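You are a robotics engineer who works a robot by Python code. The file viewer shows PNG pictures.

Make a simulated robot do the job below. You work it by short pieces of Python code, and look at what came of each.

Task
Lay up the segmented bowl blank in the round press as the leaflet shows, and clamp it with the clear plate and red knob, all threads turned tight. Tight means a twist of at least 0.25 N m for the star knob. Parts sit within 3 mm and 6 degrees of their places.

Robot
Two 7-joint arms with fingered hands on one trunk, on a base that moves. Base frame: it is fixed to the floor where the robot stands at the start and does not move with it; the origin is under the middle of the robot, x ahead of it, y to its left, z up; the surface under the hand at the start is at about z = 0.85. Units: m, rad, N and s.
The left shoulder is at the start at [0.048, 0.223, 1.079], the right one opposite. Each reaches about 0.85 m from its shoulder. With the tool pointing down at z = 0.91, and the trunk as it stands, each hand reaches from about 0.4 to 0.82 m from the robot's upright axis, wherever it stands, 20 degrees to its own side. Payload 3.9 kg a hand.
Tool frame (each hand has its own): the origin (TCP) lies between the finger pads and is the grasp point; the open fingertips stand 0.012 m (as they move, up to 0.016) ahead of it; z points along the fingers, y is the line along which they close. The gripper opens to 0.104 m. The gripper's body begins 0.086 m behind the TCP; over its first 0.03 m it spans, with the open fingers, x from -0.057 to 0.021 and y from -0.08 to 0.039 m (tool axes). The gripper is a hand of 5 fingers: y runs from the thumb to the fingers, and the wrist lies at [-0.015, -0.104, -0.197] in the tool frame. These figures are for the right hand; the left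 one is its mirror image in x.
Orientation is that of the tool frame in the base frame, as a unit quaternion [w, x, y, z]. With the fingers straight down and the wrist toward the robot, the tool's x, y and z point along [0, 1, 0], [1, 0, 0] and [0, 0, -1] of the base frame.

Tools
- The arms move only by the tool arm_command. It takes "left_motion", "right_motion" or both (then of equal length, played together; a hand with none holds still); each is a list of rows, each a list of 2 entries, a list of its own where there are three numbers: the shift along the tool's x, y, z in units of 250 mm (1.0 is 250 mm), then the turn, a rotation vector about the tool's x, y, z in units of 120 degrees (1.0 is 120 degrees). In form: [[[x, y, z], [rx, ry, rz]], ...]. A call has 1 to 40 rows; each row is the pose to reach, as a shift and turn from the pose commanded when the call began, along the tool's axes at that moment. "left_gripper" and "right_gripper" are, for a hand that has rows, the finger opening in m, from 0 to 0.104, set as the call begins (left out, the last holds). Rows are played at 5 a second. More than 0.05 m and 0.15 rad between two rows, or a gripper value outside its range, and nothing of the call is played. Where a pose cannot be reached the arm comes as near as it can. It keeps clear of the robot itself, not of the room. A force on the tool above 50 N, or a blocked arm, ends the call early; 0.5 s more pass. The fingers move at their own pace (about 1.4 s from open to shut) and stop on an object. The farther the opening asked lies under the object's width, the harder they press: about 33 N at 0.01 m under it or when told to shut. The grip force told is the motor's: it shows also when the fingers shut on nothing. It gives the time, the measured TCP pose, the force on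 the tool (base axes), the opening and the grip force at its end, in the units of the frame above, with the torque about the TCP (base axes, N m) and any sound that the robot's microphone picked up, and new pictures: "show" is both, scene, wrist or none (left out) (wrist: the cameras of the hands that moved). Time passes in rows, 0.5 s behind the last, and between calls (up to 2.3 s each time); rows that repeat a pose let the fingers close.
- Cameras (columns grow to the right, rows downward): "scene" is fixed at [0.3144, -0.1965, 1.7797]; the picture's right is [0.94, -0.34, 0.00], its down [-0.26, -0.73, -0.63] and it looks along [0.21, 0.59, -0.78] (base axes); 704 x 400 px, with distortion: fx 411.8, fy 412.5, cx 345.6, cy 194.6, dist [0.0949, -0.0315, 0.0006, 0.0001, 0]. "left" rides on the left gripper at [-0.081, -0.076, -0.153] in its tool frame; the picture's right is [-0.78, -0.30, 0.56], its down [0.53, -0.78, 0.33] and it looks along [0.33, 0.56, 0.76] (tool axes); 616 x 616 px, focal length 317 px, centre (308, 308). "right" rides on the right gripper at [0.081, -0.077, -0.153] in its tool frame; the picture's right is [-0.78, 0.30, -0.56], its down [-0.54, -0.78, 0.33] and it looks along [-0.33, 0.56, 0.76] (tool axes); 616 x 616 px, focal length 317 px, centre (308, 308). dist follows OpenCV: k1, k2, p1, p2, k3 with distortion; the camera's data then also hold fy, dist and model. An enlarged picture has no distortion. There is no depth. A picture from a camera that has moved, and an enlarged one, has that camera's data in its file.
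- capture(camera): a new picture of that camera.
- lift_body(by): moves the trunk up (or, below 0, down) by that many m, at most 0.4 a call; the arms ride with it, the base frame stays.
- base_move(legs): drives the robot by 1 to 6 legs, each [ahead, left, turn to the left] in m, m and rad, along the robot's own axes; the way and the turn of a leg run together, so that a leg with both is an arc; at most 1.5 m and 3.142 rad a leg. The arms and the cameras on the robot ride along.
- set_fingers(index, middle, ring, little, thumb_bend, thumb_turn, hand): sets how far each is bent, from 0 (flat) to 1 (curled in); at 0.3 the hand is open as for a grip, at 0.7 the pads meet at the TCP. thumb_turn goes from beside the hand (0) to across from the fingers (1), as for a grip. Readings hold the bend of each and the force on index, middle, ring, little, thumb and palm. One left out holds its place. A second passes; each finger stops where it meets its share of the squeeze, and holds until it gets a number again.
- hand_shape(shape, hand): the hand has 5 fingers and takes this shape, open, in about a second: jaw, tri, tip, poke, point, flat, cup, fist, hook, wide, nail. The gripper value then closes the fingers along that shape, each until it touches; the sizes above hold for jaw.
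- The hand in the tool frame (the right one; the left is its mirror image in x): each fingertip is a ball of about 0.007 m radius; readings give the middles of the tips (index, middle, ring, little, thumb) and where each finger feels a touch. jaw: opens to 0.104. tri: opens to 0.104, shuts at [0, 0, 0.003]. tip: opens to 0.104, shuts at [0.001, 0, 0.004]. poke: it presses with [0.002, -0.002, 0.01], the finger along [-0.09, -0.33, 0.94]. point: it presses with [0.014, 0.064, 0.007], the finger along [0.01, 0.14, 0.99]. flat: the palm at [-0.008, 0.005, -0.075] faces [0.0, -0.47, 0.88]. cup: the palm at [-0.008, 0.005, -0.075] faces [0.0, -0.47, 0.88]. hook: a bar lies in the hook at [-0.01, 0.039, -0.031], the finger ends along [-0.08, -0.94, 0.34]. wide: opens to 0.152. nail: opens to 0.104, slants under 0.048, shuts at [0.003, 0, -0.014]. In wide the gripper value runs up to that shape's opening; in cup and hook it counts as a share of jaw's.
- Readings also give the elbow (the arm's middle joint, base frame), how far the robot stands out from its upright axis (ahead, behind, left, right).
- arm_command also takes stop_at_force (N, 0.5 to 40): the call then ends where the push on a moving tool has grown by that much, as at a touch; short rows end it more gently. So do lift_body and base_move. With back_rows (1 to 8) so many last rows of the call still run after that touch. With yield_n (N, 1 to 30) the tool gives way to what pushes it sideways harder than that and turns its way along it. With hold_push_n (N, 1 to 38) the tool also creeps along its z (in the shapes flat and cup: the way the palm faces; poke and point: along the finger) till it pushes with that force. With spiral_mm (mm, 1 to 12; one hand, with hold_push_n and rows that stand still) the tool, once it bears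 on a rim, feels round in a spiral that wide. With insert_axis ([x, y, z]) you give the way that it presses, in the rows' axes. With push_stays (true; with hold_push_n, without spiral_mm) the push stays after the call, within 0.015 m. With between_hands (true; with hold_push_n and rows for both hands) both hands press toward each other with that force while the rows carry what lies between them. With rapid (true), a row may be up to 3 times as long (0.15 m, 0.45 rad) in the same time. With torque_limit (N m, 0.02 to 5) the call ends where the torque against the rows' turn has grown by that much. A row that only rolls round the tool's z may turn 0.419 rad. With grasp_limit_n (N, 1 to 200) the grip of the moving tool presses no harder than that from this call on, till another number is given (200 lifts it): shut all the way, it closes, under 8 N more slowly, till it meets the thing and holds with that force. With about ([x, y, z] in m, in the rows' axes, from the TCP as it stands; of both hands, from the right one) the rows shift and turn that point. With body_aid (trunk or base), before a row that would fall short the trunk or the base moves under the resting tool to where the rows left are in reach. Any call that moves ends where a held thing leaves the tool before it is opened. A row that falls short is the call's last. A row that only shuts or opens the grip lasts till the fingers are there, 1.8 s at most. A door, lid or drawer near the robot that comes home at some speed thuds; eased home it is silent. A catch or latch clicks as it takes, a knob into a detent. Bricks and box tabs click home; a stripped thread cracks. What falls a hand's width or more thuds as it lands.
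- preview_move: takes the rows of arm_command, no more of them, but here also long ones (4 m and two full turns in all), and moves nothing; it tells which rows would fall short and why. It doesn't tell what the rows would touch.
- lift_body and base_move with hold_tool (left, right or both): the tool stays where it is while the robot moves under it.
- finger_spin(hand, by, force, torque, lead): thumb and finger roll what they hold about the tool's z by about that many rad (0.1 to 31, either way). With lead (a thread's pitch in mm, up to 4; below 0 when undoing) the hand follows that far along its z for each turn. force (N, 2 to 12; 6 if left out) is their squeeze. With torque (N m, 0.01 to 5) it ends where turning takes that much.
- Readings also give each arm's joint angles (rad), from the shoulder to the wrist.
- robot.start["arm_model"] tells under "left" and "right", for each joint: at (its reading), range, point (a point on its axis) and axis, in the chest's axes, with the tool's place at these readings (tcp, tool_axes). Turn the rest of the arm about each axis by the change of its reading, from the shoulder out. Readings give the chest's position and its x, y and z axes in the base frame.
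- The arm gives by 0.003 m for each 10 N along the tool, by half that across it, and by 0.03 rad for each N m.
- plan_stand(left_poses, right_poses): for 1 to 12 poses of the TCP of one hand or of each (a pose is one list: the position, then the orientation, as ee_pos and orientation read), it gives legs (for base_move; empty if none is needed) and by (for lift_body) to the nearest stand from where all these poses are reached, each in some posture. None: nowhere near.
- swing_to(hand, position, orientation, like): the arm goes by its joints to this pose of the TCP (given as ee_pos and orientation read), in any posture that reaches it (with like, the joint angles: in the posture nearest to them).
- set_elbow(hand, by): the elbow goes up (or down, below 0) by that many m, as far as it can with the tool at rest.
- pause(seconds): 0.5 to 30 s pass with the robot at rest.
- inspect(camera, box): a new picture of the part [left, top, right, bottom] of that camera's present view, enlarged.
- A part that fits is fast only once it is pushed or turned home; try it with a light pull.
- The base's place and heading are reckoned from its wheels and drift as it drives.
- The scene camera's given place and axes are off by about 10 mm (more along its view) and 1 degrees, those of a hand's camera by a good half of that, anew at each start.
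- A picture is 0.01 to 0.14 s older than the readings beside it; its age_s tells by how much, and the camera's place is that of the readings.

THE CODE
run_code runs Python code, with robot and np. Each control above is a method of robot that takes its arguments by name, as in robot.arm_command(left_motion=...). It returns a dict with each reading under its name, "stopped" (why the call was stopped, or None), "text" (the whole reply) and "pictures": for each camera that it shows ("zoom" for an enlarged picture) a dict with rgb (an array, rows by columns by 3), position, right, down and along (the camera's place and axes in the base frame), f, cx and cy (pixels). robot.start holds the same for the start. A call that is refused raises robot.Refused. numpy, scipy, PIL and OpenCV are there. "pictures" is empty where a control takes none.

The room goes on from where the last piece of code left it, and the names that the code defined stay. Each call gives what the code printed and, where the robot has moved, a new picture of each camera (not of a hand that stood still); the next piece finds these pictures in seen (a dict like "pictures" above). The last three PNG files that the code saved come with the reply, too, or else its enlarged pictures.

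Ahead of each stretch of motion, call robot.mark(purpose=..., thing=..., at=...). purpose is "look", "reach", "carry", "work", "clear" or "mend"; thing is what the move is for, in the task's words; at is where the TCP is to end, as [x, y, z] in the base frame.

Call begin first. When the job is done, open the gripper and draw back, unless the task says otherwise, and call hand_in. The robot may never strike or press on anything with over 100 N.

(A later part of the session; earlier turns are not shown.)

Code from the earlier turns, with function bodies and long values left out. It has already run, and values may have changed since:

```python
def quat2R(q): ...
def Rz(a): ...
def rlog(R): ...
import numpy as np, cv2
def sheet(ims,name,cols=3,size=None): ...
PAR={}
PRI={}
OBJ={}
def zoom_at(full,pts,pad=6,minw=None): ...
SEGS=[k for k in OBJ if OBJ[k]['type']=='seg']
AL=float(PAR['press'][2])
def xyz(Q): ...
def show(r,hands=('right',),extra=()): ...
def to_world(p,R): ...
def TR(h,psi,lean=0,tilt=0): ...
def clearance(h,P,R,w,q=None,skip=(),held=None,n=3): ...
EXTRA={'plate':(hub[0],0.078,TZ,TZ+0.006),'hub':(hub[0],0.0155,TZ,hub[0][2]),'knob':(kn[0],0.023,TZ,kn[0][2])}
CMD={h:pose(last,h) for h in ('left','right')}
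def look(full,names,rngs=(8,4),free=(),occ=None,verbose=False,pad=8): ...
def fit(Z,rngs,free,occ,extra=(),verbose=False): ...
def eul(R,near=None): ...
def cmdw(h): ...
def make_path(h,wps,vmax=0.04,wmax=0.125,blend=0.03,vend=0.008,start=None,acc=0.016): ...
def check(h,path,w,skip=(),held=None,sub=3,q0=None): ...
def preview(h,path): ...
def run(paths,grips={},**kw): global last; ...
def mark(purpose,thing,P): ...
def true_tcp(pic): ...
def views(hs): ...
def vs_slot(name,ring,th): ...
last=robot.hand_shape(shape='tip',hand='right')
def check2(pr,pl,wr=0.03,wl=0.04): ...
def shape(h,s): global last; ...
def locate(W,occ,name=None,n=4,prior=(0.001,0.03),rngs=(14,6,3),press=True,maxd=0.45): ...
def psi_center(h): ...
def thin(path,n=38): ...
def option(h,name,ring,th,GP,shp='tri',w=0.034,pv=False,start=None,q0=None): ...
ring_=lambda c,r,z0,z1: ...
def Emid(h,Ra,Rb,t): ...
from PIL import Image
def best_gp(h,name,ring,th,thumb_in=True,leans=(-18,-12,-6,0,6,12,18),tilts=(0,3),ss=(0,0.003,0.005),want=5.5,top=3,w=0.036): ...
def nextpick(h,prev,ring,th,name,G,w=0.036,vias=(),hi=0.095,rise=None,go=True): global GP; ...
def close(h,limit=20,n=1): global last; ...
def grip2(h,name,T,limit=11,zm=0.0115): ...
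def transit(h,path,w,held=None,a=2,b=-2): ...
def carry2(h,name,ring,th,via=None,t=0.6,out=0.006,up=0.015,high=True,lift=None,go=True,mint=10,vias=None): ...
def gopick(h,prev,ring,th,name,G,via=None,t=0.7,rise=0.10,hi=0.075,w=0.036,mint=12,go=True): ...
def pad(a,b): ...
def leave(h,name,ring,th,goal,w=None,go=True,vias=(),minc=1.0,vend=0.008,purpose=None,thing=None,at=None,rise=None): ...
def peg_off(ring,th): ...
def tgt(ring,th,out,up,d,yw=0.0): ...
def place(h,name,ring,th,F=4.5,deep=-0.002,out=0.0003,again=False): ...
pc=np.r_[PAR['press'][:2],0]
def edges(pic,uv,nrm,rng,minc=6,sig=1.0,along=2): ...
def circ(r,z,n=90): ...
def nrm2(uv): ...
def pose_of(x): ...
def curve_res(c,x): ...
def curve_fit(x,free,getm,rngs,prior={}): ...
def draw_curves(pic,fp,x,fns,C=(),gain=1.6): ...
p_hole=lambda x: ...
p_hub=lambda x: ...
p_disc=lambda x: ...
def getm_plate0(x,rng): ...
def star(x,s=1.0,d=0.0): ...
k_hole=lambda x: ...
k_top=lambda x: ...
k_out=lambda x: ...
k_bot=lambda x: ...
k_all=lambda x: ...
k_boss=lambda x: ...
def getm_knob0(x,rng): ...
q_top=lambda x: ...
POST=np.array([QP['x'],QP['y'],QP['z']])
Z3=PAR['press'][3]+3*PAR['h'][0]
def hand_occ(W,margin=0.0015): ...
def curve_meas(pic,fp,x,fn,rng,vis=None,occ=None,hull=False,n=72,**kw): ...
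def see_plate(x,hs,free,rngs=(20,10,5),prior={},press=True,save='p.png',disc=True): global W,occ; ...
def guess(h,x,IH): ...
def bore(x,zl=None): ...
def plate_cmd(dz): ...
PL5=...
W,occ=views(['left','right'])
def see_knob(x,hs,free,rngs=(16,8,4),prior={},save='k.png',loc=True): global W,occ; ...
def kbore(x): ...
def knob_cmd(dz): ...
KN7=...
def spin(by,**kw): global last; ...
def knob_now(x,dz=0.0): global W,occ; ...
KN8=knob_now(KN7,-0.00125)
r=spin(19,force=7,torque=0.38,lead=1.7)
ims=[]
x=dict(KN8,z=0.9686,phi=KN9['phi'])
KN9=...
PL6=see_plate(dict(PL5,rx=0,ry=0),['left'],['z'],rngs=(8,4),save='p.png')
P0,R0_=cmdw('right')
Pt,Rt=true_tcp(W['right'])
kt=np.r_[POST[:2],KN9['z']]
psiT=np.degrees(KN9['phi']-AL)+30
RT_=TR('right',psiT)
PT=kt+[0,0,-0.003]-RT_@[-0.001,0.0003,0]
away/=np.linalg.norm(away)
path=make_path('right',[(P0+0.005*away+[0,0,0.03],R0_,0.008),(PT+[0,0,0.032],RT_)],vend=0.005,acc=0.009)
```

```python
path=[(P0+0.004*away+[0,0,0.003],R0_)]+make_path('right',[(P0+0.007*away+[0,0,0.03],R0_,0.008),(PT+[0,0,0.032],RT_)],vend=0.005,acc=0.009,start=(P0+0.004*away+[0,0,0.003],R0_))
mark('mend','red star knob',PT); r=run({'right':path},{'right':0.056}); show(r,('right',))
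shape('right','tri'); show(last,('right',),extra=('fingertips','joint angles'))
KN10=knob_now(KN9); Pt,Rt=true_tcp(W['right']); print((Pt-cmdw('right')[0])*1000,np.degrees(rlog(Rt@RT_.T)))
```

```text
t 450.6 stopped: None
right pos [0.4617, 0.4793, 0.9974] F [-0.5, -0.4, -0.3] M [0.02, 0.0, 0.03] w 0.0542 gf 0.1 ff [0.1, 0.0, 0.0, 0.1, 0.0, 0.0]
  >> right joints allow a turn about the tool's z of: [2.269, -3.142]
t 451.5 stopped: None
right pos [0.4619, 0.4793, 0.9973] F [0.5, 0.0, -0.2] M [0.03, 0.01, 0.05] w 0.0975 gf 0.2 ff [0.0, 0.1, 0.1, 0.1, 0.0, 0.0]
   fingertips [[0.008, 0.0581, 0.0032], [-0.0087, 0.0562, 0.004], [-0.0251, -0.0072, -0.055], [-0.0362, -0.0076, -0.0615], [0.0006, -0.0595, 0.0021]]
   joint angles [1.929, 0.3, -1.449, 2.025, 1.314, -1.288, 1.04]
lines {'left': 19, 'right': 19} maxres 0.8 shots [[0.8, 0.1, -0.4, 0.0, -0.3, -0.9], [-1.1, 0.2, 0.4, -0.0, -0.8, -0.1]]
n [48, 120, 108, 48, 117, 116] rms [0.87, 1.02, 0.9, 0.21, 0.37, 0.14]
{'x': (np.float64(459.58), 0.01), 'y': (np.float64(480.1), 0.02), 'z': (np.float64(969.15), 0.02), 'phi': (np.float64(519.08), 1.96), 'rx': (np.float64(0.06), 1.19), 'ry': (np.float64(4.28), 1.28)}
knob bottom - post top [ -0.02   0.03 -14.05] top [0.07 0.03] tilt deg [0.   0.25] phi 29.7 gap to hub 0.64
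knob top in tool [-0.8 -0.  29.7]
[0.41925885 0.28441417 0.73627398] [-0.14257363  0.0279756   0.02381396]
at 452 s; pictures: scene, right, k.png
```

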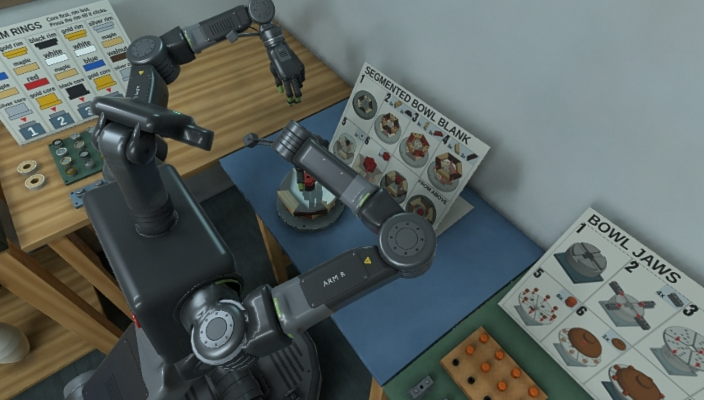

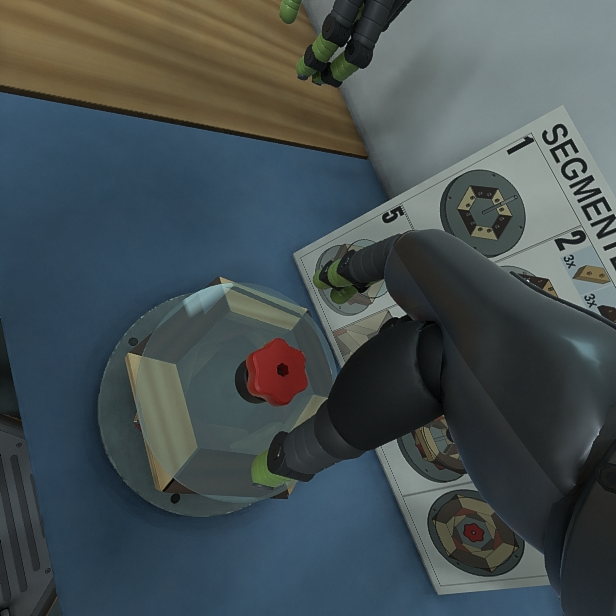

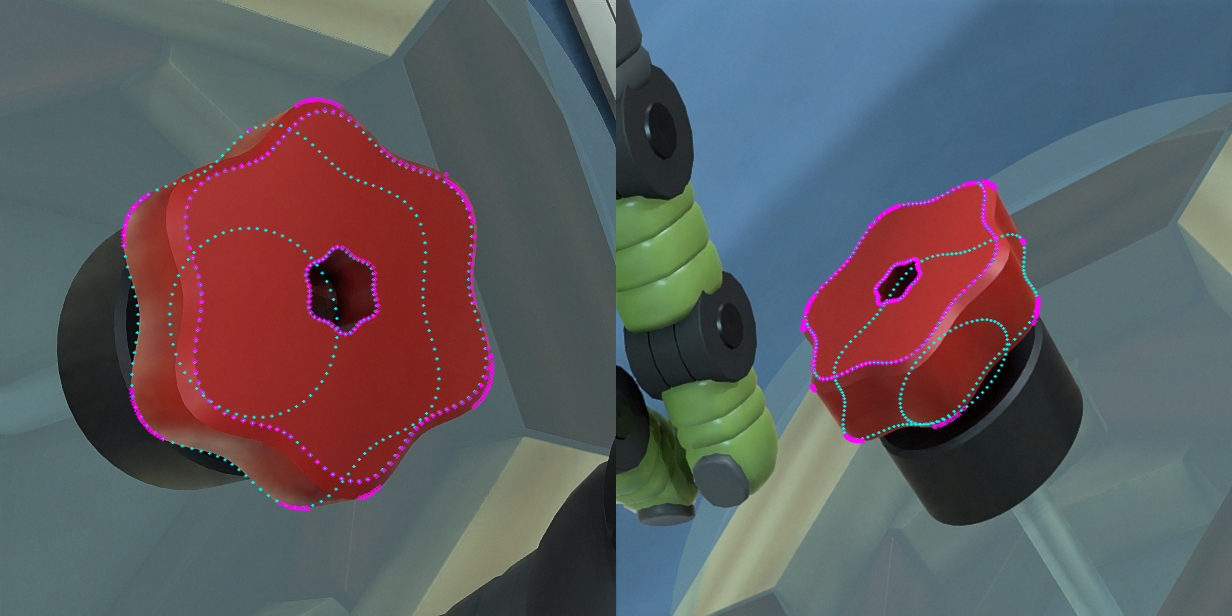

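```python
P0,R0_=cmdw('right'); Pg=P0+[0,0,-0.0328]
path=make_path('right',[(Pg,R0_)],vend=0.004,acc=0.006,vmax=0.012); r=run({'right':path},{'right':0.056}); show(r,('right',),extra=('fingertips',))
KN11=knob_now(KN10)
Pt,Rt=true_tcp(W['right']); ko=Rt.T@(pose_of(KN11)[1]-Pt); assert np.abs(ko[:2]).max()<0.003 and abs(ko[2]+0.003)<0.0025
r=run({'right':[cmdw('right')]},{'right':0.0},grasp_limit_n=26); show(r,('right',),extra=('fingertips','orientation'))
KN12=knob_now(KN11)
```

```text
t 453.1 stopped: None
right pos [0.4599, 0.4806, 0.9648] F [0.2, 0.7, 0.0] M [0.04, -0.01, 0.01] w 0.0536 gf 0.0 ff [0.0, 0.1, 0.0, 0.0, 0.0, 0.0]
   fingertips [[0.0096, 0.0354, 0.0043], [-0.0093, 0.0339, 0.0037], [-0.0248, -0.0074, -0.0563], [-0.0362, -0.0076, -0.0615], [0.0002, -0.0342, 0.0029]]
  >> right joints allow a turn about the tool's z of: [2.269, -3.491]
lines {'left': 20, 'right': 15} maxres 0.7 shots [[0.8, 0.4, -0.2, 0.0, -0.3, -0.8], [-1.2, -0.8, 0.6, 0.8, -0.5, -0.5]]
n [48, 101, 88, 46, 57, 75] rms [0.93, 1.05, 0.56, 0.36, 0.58, 0.32]
{'x': (np.float64(459.55), 0.02), 'y': (np.float64(480.03), 0.02), 'z': (np.float64(969.21), 0.02), 'phi': (np.float64(517.86), 2.16), 'rx': (np.float64(4.59), 1.62), 'ry': (np.float64(3.69), 1.66)}
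knob bottom - post top [ -0.03   0.06 -13.99] top [ 0.04 -0.04] tilt deg [0.26 0.21] phi 29.7 gap to hub 0.7
knob top in tool [-2.  -0.4 -3.3]
t 454.4 stopped: None
right pos [0.4602, 0.4809, 0.9651] F [0.4, -0.8, -1.0] M [-0.01, -0.01, -0.02] w 0.0373 gf 18.4 ff [0.6, 1.4, 0.1, 0.0, 1.0, 0.1]
   fingertips [[0.0086, 0.0226, 0.0034], [-0.0094, 0.0245, 0.0045], [-0.0253, -0.0072, -0.0547], [-0.0362, -0.0076, -0.0615], [-0.0005, -0.0295, 0.0027]]
   orientation [0.001, 0.259, 0.966, 0.0]
  >> right joints allow a turn about the tool's z of: [2.269, -3.491]
lines {'left': 20, 'right': 16} maxres 2.2 shots [[0.9, 0.4, -0.2, 0.1, -0.3, -0.7], [-1.9, -2.2, -0.4, 0.5, -0.3, -0.3]]
n [46, 71, 73, 46, 57, 68] rms [1.28, 0.74, 0.54, 0.41, 0.52, 0.25]
{'x': (np.float64(459.62), 0.02), 'y': (np.float64(480.05), 0.02), 'z': (np.float64(969.19), 0.03), 'phi': (np.float64(519.2), 2.23), 'rx': (np.float64(5.31), 1.84), 'ry': (np.float64(2.19), 1.69)}
knob bottom - post top [  0.06   0.1  -14.01] top [ 0.11 -0.01] tilt deg [0.3  0.13] phi 29.7 gap to hub 0.68
knob top in tool [-2.  -0.7 -2.7]
at 454 s; pictures: scene, right, k.png
```

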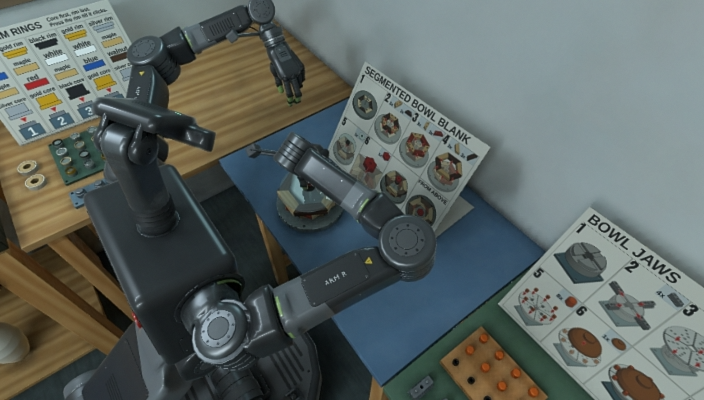

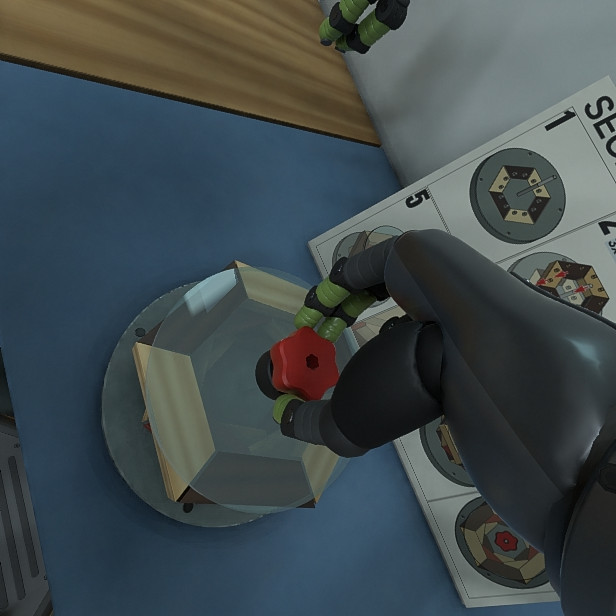

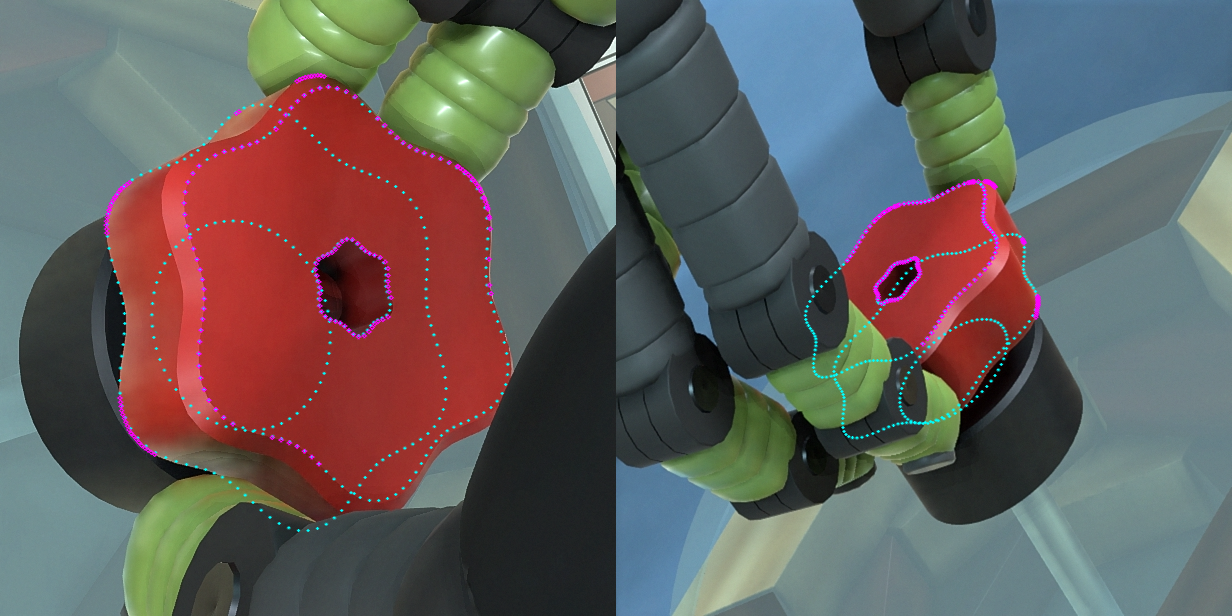

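```python
def twist(total,step,tq,c=None):
    P0,R0_=cmdw('right'); Pt,Rt=true_tcp(W['right']); c=P0+(np.r_[POST[:2],Pt[2]]-Pt)
    path=[(c+Rz(-a)@(P0-c)-[0,0,0.0003*a],Rz(-a)@R0_) for a in np.arange(step,total+1e-6,step)]
    r=run({'right':path},torque_limit=tq); show(r,('right',),extra=('fingertips','orientation')); print('turned',np.degrees(rlog(to_world(np.array(r['right_ee_pos']),quat2R(r['right_orientation']))[1]@R0_.T)).round(1)); return r
mark('work','red star knob',PT)
r=twist(0.9,0.03,0.38)
KN13=knob_now(KN12)
```

```text
t 456.8 stopped: stopped in row 8 (right hand): the torque grew by the amount asked; the commanded pose is now the measured one
right pos [0.4596, 0.4819, 0.9663] F [-0.9, 3.6, -0.5] M [0.06, 0.0, 0.36] w 0.029 gf 26.2 ff [12.2, 14.2, 0.0, 0.0, 22.8, 0.1]
   fingertips [[0.0098, 0.0216, 0.0043], [-0.0096, 0.0234, 0.0038], [-0.0259, -0.0041, -0.065], [-0.0369, -0.0058, -0.0705], [-0.0035, -0.0256, 0.0025]]
   orientation [0.0, 0.343, 0.939, 0.0]
  >> right joints allow a turn about the tool's z of: [2.094, -3.665]
  >> stopped in row 8 (right hand): the torque grew by the amount asked; the commanded pose is now the measured one
turned [  0.   0. -10.]
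lines {'left': 21, 'right': 17} maxres 2.1 shots [[0.8, 0.6, 0.1, 0.1, -0.3, -0.7], [0.1, 0.9, 0.1, -1.5, 0.3, 0.3]]
n [48, 30, 54, 48, 48, 64] rms [1.0, 0.74, 0.44, 0.28, 0.61, 0.24]
{'x': (np.float64(459.63), 0.02), 'y': (np.float64(480.01), 0.02), 'z': (np.float64(969.17), 0.03), 'phi': (np.float64(483.09), 2.35), 'rx': (np.float64(2.96), 1.72), 'ry': (np.float64(0.95), 2.11)}
knob bottom - post top [ 1.000e-01  1.000e-02 -1.403e+01] top [ 0.12 -0.05] tilt deg [0.17 0.05] phi 27.7 gap to hub 0.66
knob top in tool [-3.7 -0.1 -3.1]
at 457 s; pictures: scene, right, k.png
```

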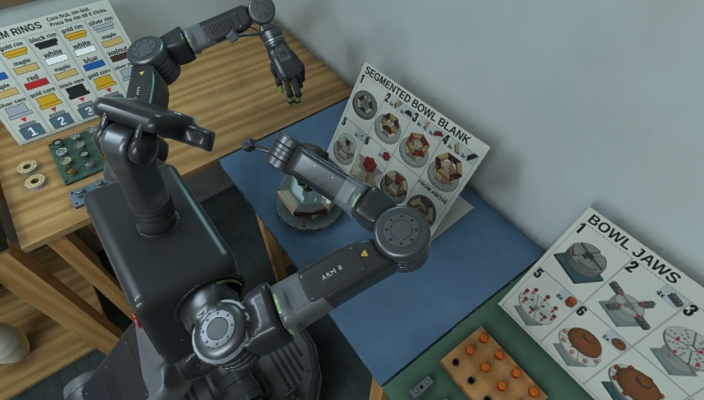

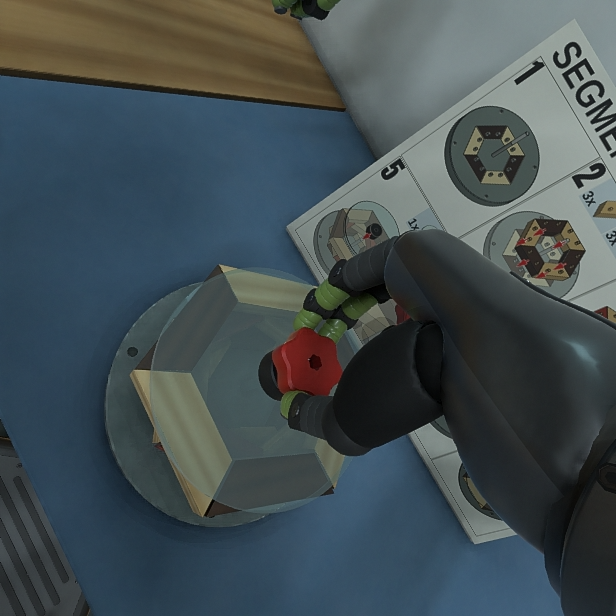

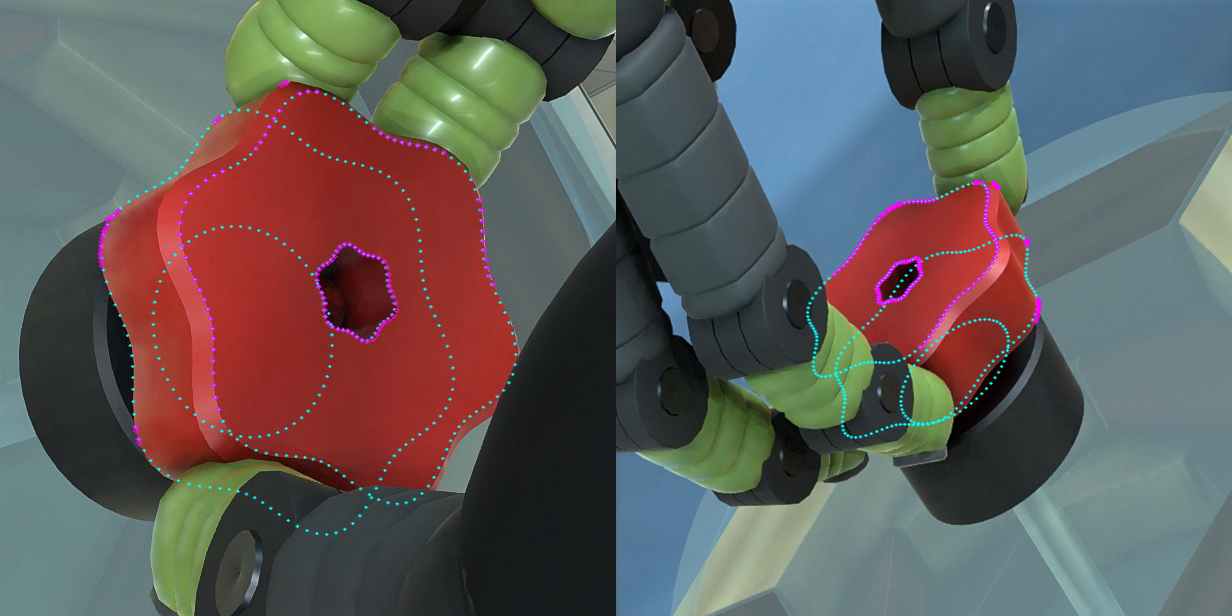

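```python
mark('clear','red star knob',xyz([0.56,0.10,1.04]))
r=run({'right':[cmdw('right')]},{'right':0.06}); show(r,('right',),extra=('fingertips',))
if r['right_grip_width']<0.052:
    r=run({'right':[cmdw('right')]*3}); show(r,('right',),extra=('fingertips',))
KN14=knob_now(KN13); Pt,Rt=true_tcp(W['right'])
Tp=np.array(last['right_fingertips'])[[0,1,4]]@Rt.T+Pt-pose_of(KN14)[1]; print(np.linalg.norm(Tp[:,:2],axis=1))
P0,R0_=cmdw('right'); END=(xyz([0.56,0.10,1.03]),TR('right',75))
path=make_path('right',[(P0+[0,0,0.06],R0_,0.025),END],vend=0.006,acc=0.012)
print(len(path),check('right',path,0.06),preview('right',path),check2(path,[cmdw('left')]*len(path))[:6])
```

```text
t 458.4 stopped: None
right pos [0.4596, 0.4814, 0.9663] F [-0.3, 0.4, -0.1] M [0.01, 0.01, -0.03] w 0.0601 gf 0.1 ff [0.0, 0.0, 0.0, 0.0, 0.0, 0.0]
   fingertips [[0.0078, 0.0366, 0.0042], [-0.007, 0.0371, 0.0039], [-0.0251, -0.007, -0.0561], [-0.0354, -0.009, -0.0622], [0.0002, -0.0383, 0.0025]]
  >> right joints allow a turn about the tool's z of: [2.094, -3.665]
lines {'left': 20, 'right': 17} maxres 1.5 shots [[0.9, 0.7, -0.1, 0.1, -0.3, -0.7], [-0.3, 1.4, 0.6, -0.6, 0.4, -1.5]]
n [45, 88, 72, 48, 65, 91] rms [1.29, 1.11, 0.84, 0.17, 0.23, 0.21]
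{'x': (np.float64(459.69), 0.02), 'y': (np.float64(479.87), 0.02), 'z': (np.float64(969.08), 0.02), 'phi': (np.float64(488.62), 2.3), 'rx': (np.float64(3.17), 1.33), 'ry': (np.float64(3.61), 1.51)}
knob bottom - post top [  0.11  -0.13 -14.12] top [ 0.18 -0.19] tilt deg [0.18 0.21] phi 28.0 gap to hub 0.57
knob top in tool [-3.5  0.4 -2.8]
[0.03788871 0.03684555 0.03889189]
11 ([(7.7, 'knob', 0), (20.6, 'hub', 0), (25.8, 'post', 0), (29.2, 'plate', 0), (38.6, 'ML3', 0)], 'ikfail 0', array([ 1.78,  1.07, -1.18,  2.12,  1.98, -1.31, -0.19])) every row is in reach ('arms', np.float64(0.166), 'chest', np.float64(0.093), 'ikfail', 0)
at 458 s; pictures: scene, right, k.png
```

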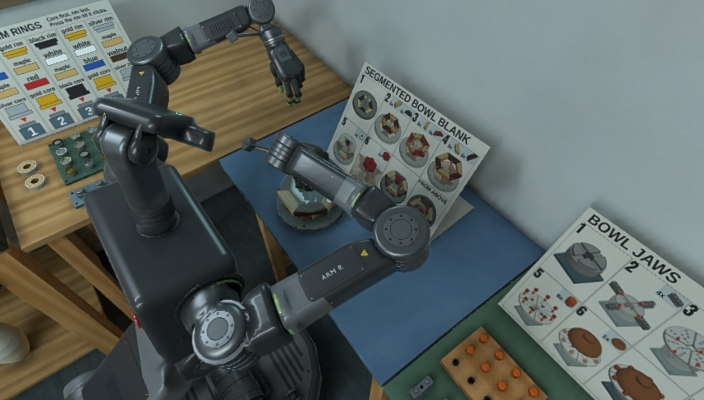

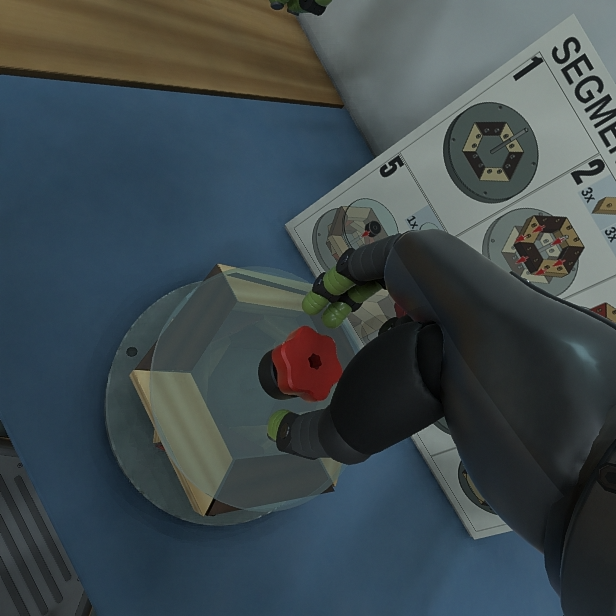

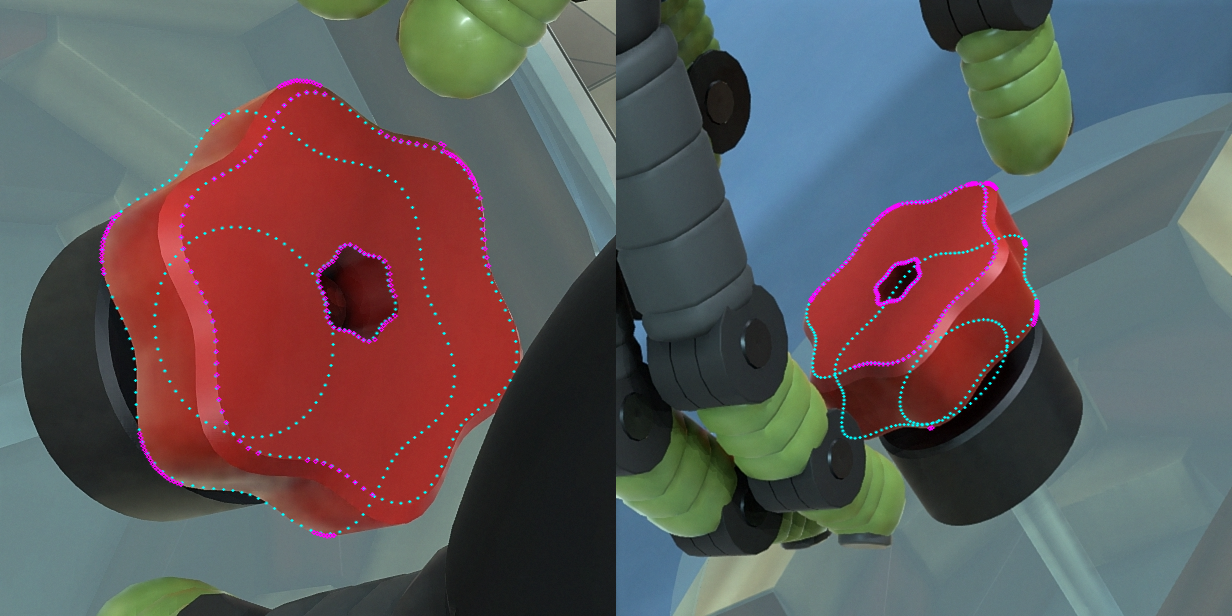

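```python
END=(xyz([0.545,0.07,1.02]),TR('right',85))
path=make_path('right',[(P0+[0,0,0.06],R0_,0.025),END],vend=0.006,acc=0.012); ck=check('right',path,0.06); pv=preview('right',path); print(ck,pv); assert ck[0][0][0]>4 and pv.startswith('every')
mark('clear','red star knob',END[0]); r=run({'right':path}); show(r,('right','left'))
W,occ=views(['left','right']); Zs,Ms,_,_=locate(W,occ,None)
Zall=[]
for k in ('left','right'): Zall+=look(W[k],SEGS)
ks=['shot_%d'%W[k]['meta']['shot'] for k in W]; pl_=['o_'+n for n in SEGS]; old={k:PRI[k] for k in pl_}
for k in pl_: PRI[k]=(PAR[k].copy(),[0.0004,0.0004,0.01])
Mall=fit(Zall,(5,3),pl_,occ); PRI.update(old)
for nm in sorted(SEGS,key=lambda n:OBJ[n]['slot']): print(nm,OBJ[nm]['slot'],sum(len(m['lines']) for m in Mall if m['name']==nm),vs_slot(nm,*OBJ[nm]['slot']))
ims=[]
for k in ('left','right'):
    z=zoom_at(W[k],ring_(pc,0.095,0.86,0.96)); ims.append(np.clip(z['rgb']*1.6,0,255).astype(np.uint8))
    z=zoom_at(W[k],ring_(pc,0.03,0.93,0.972)); ims.append(np.clip(z['rgb']*2.2,0,255).astype(np.uint8))
sheet(ims,'a.png',2,size=800)
z=robot.inspect(camera='scene',box=[240,150,380,230])['pictures']['zoom']; Image.fromarray(z['rgb']).save('s.png')
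```

```text
([(7.7, 'knob', 0), (20.6, 'hub', 0), (25.8, 'post', 0), (29.2, 'plate', 0), (38.6, 'ML3', 0)], 'ikfail 0', array([ 1.72,  1.16, -1.15,  2.1 ,  2.11, -1.37, -0.45])) every row is in reach
t 461.9 stopped: None
right pos [0.5032, 0.212, 1.0203] F [0.0, 0.2, 0.4] M [-0.02, -0.01, 0.0] w 0.0602 gf 0.0 ff [0.1, 0.0, 0.0, 0.0, 0.0, 0.1]
left pos [0.4891, 0.7594, 1.0112] F [0.1, -0.4, 0.5] M [0.03, 0.02, 0.04] w 0.0468 gf 0.1 ff [0.0, 0.0, 0.0, 0.0, 0.1, 0.0]
  >> right joints allow a turn about the tool's z of: [3.665, -2.793]
lines {'left': 22, 'right': 20} maxres 1.2 shots [[0.7, 0.4, 1.4, 0.6, 0.0, -0.5], [-1.3, 0.0, 1.1, -0.1, -0.1, -0.5]]
Mb (1, -120) 2 along 0.25 out 1.20 up 0.00 mm; roll 0.00 pitch 0.00 yaw 0.17 deg
W3 (1, -60) 1 along -0.59 out 0.67 up 0.00 mm; roll 0.00 pitch 0.00 yaw -0.57 deg
Mf (1, 0) 2 along -0.46 out -0.07 up 0.00 mm; roll 0.00 pitch 0.00 yaw 0.04 deg
W1 (1, 60) 3 along 0.07 out 1.00 up 0.00 mm; roll 0.00 pitch 0.00 yaw -0.14 deg
Ma (1, 120) 4 along 0.11 out 0.02 up 0.00 mm; roll 0.00 pitch 0.00 yaw 0.74 deg
W2 (1, 180) 1 along 0.65 out 0.73 up 0.00 mm; roll 0.00 pitch 0.00 yaw 0.11 deg
R3 (2, -150) 3 along -0.20 out 0.87 up 0.00 mm; roll 0.00 pitch 0.00 yaw 0.66 deg
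Md (2, -90) 5 along -0.29 out 0.25 up 0.00 mm; roll 0.00 pitch 0.00 yaw 1.72 deg
R2 (2, -30) 1 along 0.86 out 0.13 up 0.00 mm; roll 0.00 pitch 0.00 yaw 0.69 deg
Me (2, 30) 3 along 0.29 out 1.15 up 0.00 mm; roll 0.00 pitch 0.00 yaw 0.72 deg
R1 (2, 90) 2 along -0.37 out 1.00 up 0.00 mm; roll 0.00 pitch 0.00 yaw 0.40 deg
Mc (2, 150) 3 along 0.24 out 0.55 up 0.00 mm; roll 0.00 pitch 0.00 yaw -1.49 deg
WL1 (3, -120) 10 along -0.16 out 0.78 up 0.00 mm; roll 0.00 pitch 0.00 yaw -0.87 deg
ML1 (3, -60) 6 along 0.40 out -0.49 up 0.00 mm; roll 0.00 pitch 0.00 yaw -0.55 deg
WL3 (3, 0) 5 along 0.23 out 1.20 up 0.00 mm; roll 0.00 pitch 0.00 yaw -1.33 deg
ML3 (3, 60) 8 along -0.18 out 0.98 up 0.00 mm; roll 0.00 pitch 0.00 yaw 0.50 deg
WL2 (3, 120) 6 along -0.40 out 0.12 up 0.00 mm; roll 0.00 pitch 0.00 yaw 0.52 deg
ML2 (3, 180) 8 along -0.44 out 0.66 up 0.00 mm; roll 0.00 pitch 0.00 yaw -1.10 deg
at 462 s; pictures: scene, right, a.png, s.png
```

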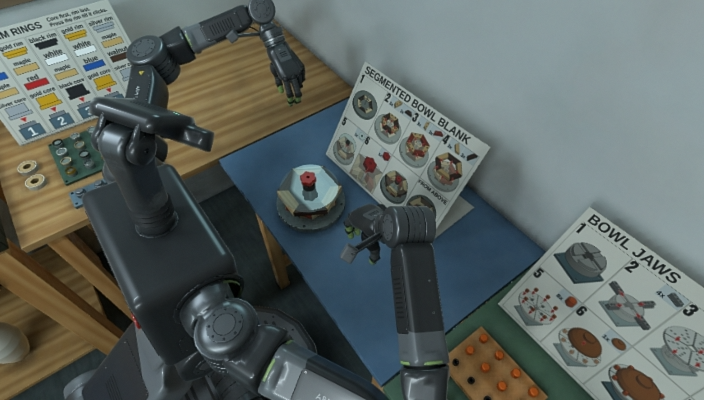

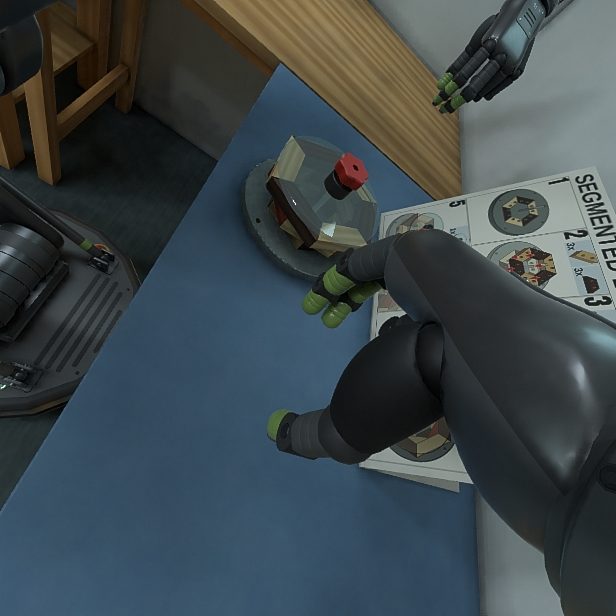

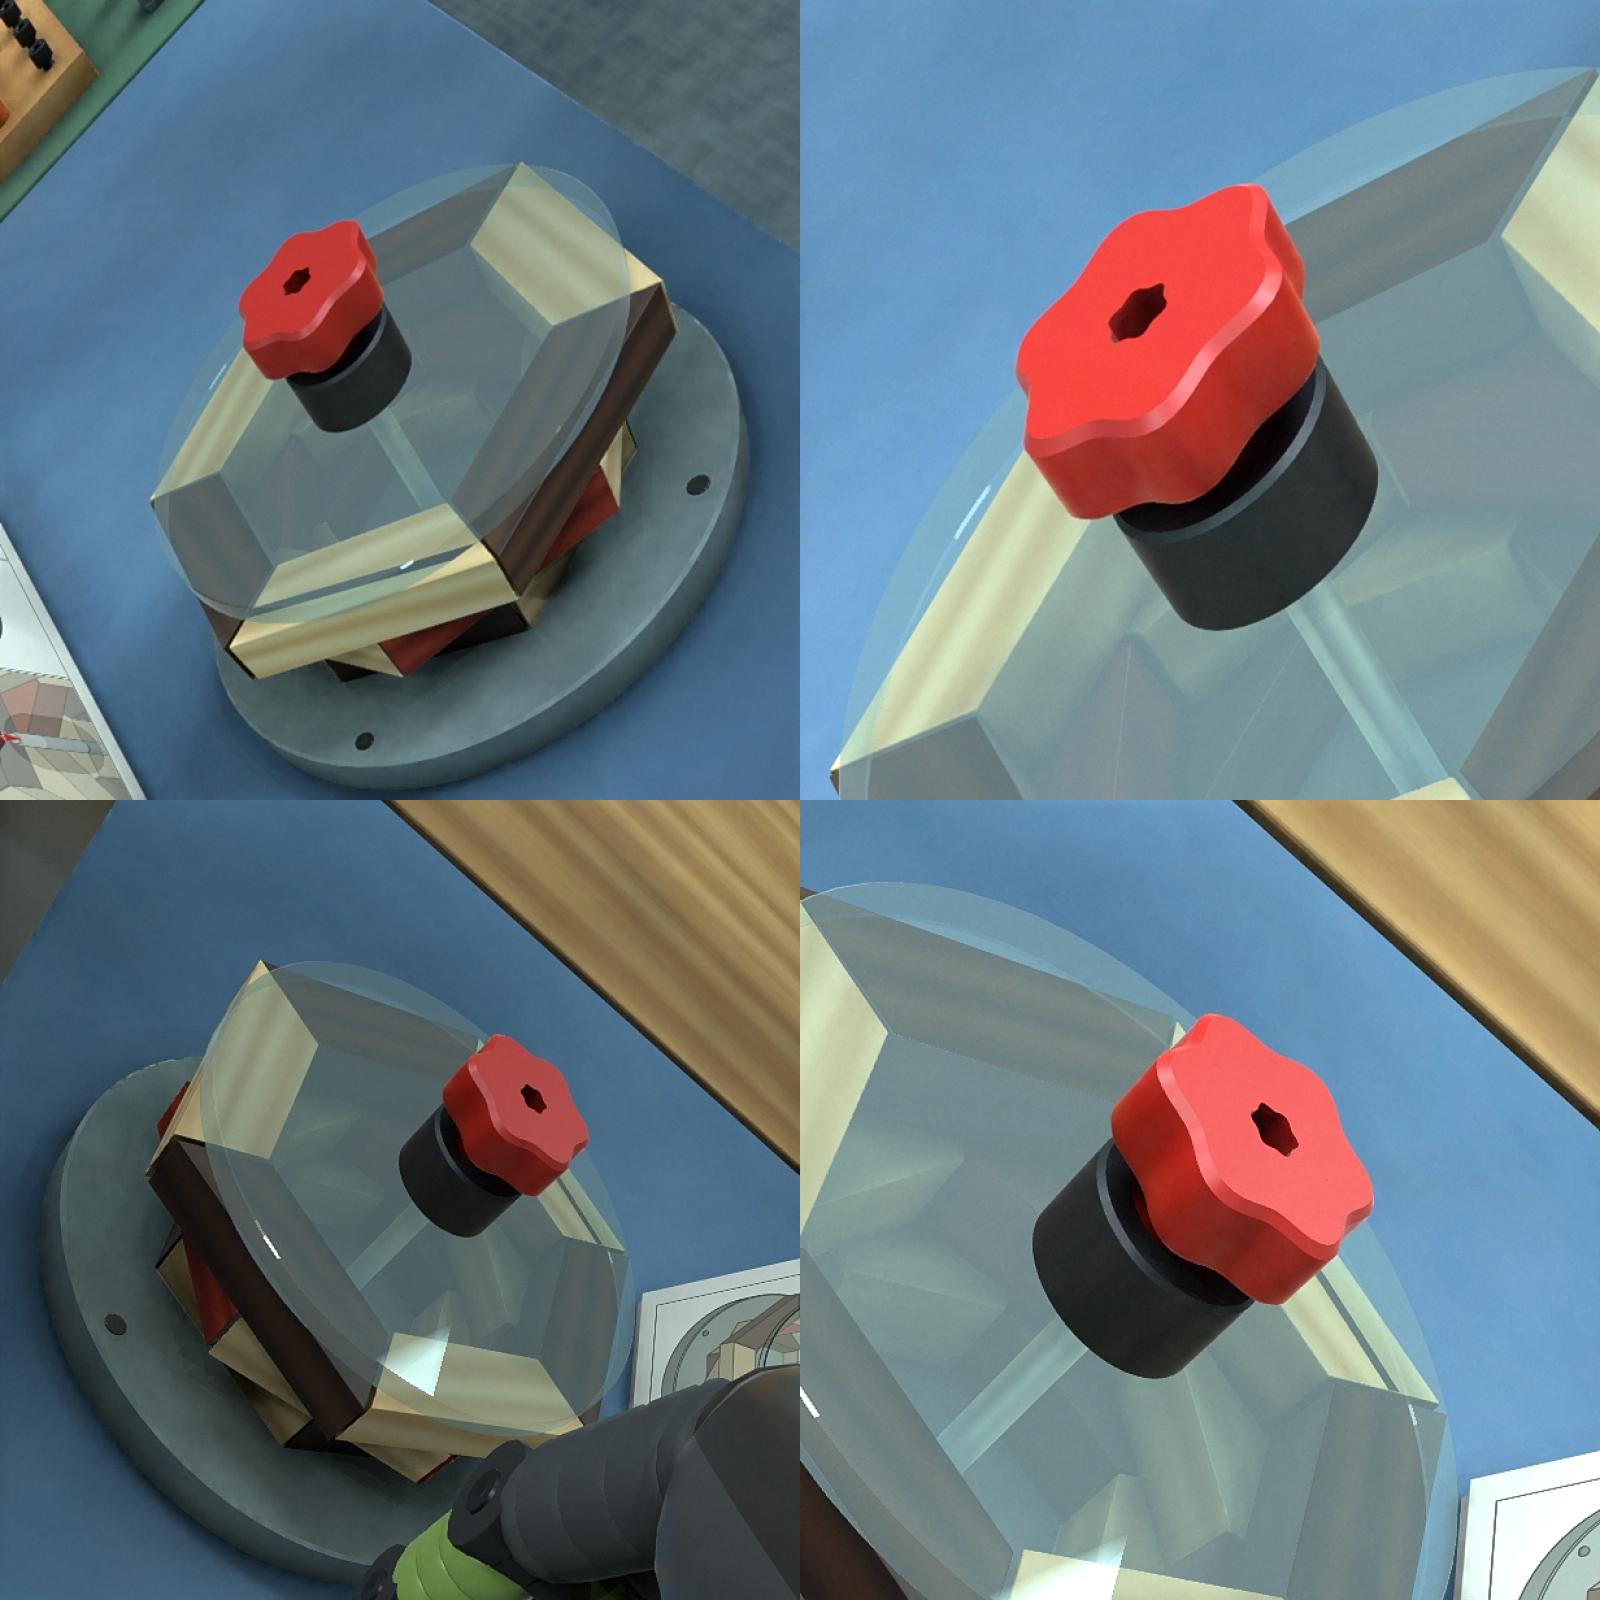

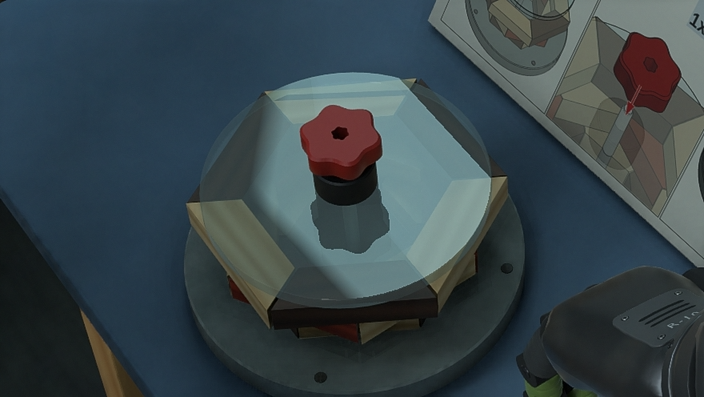

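Request:
hand_in()

```text
Handed in.
```

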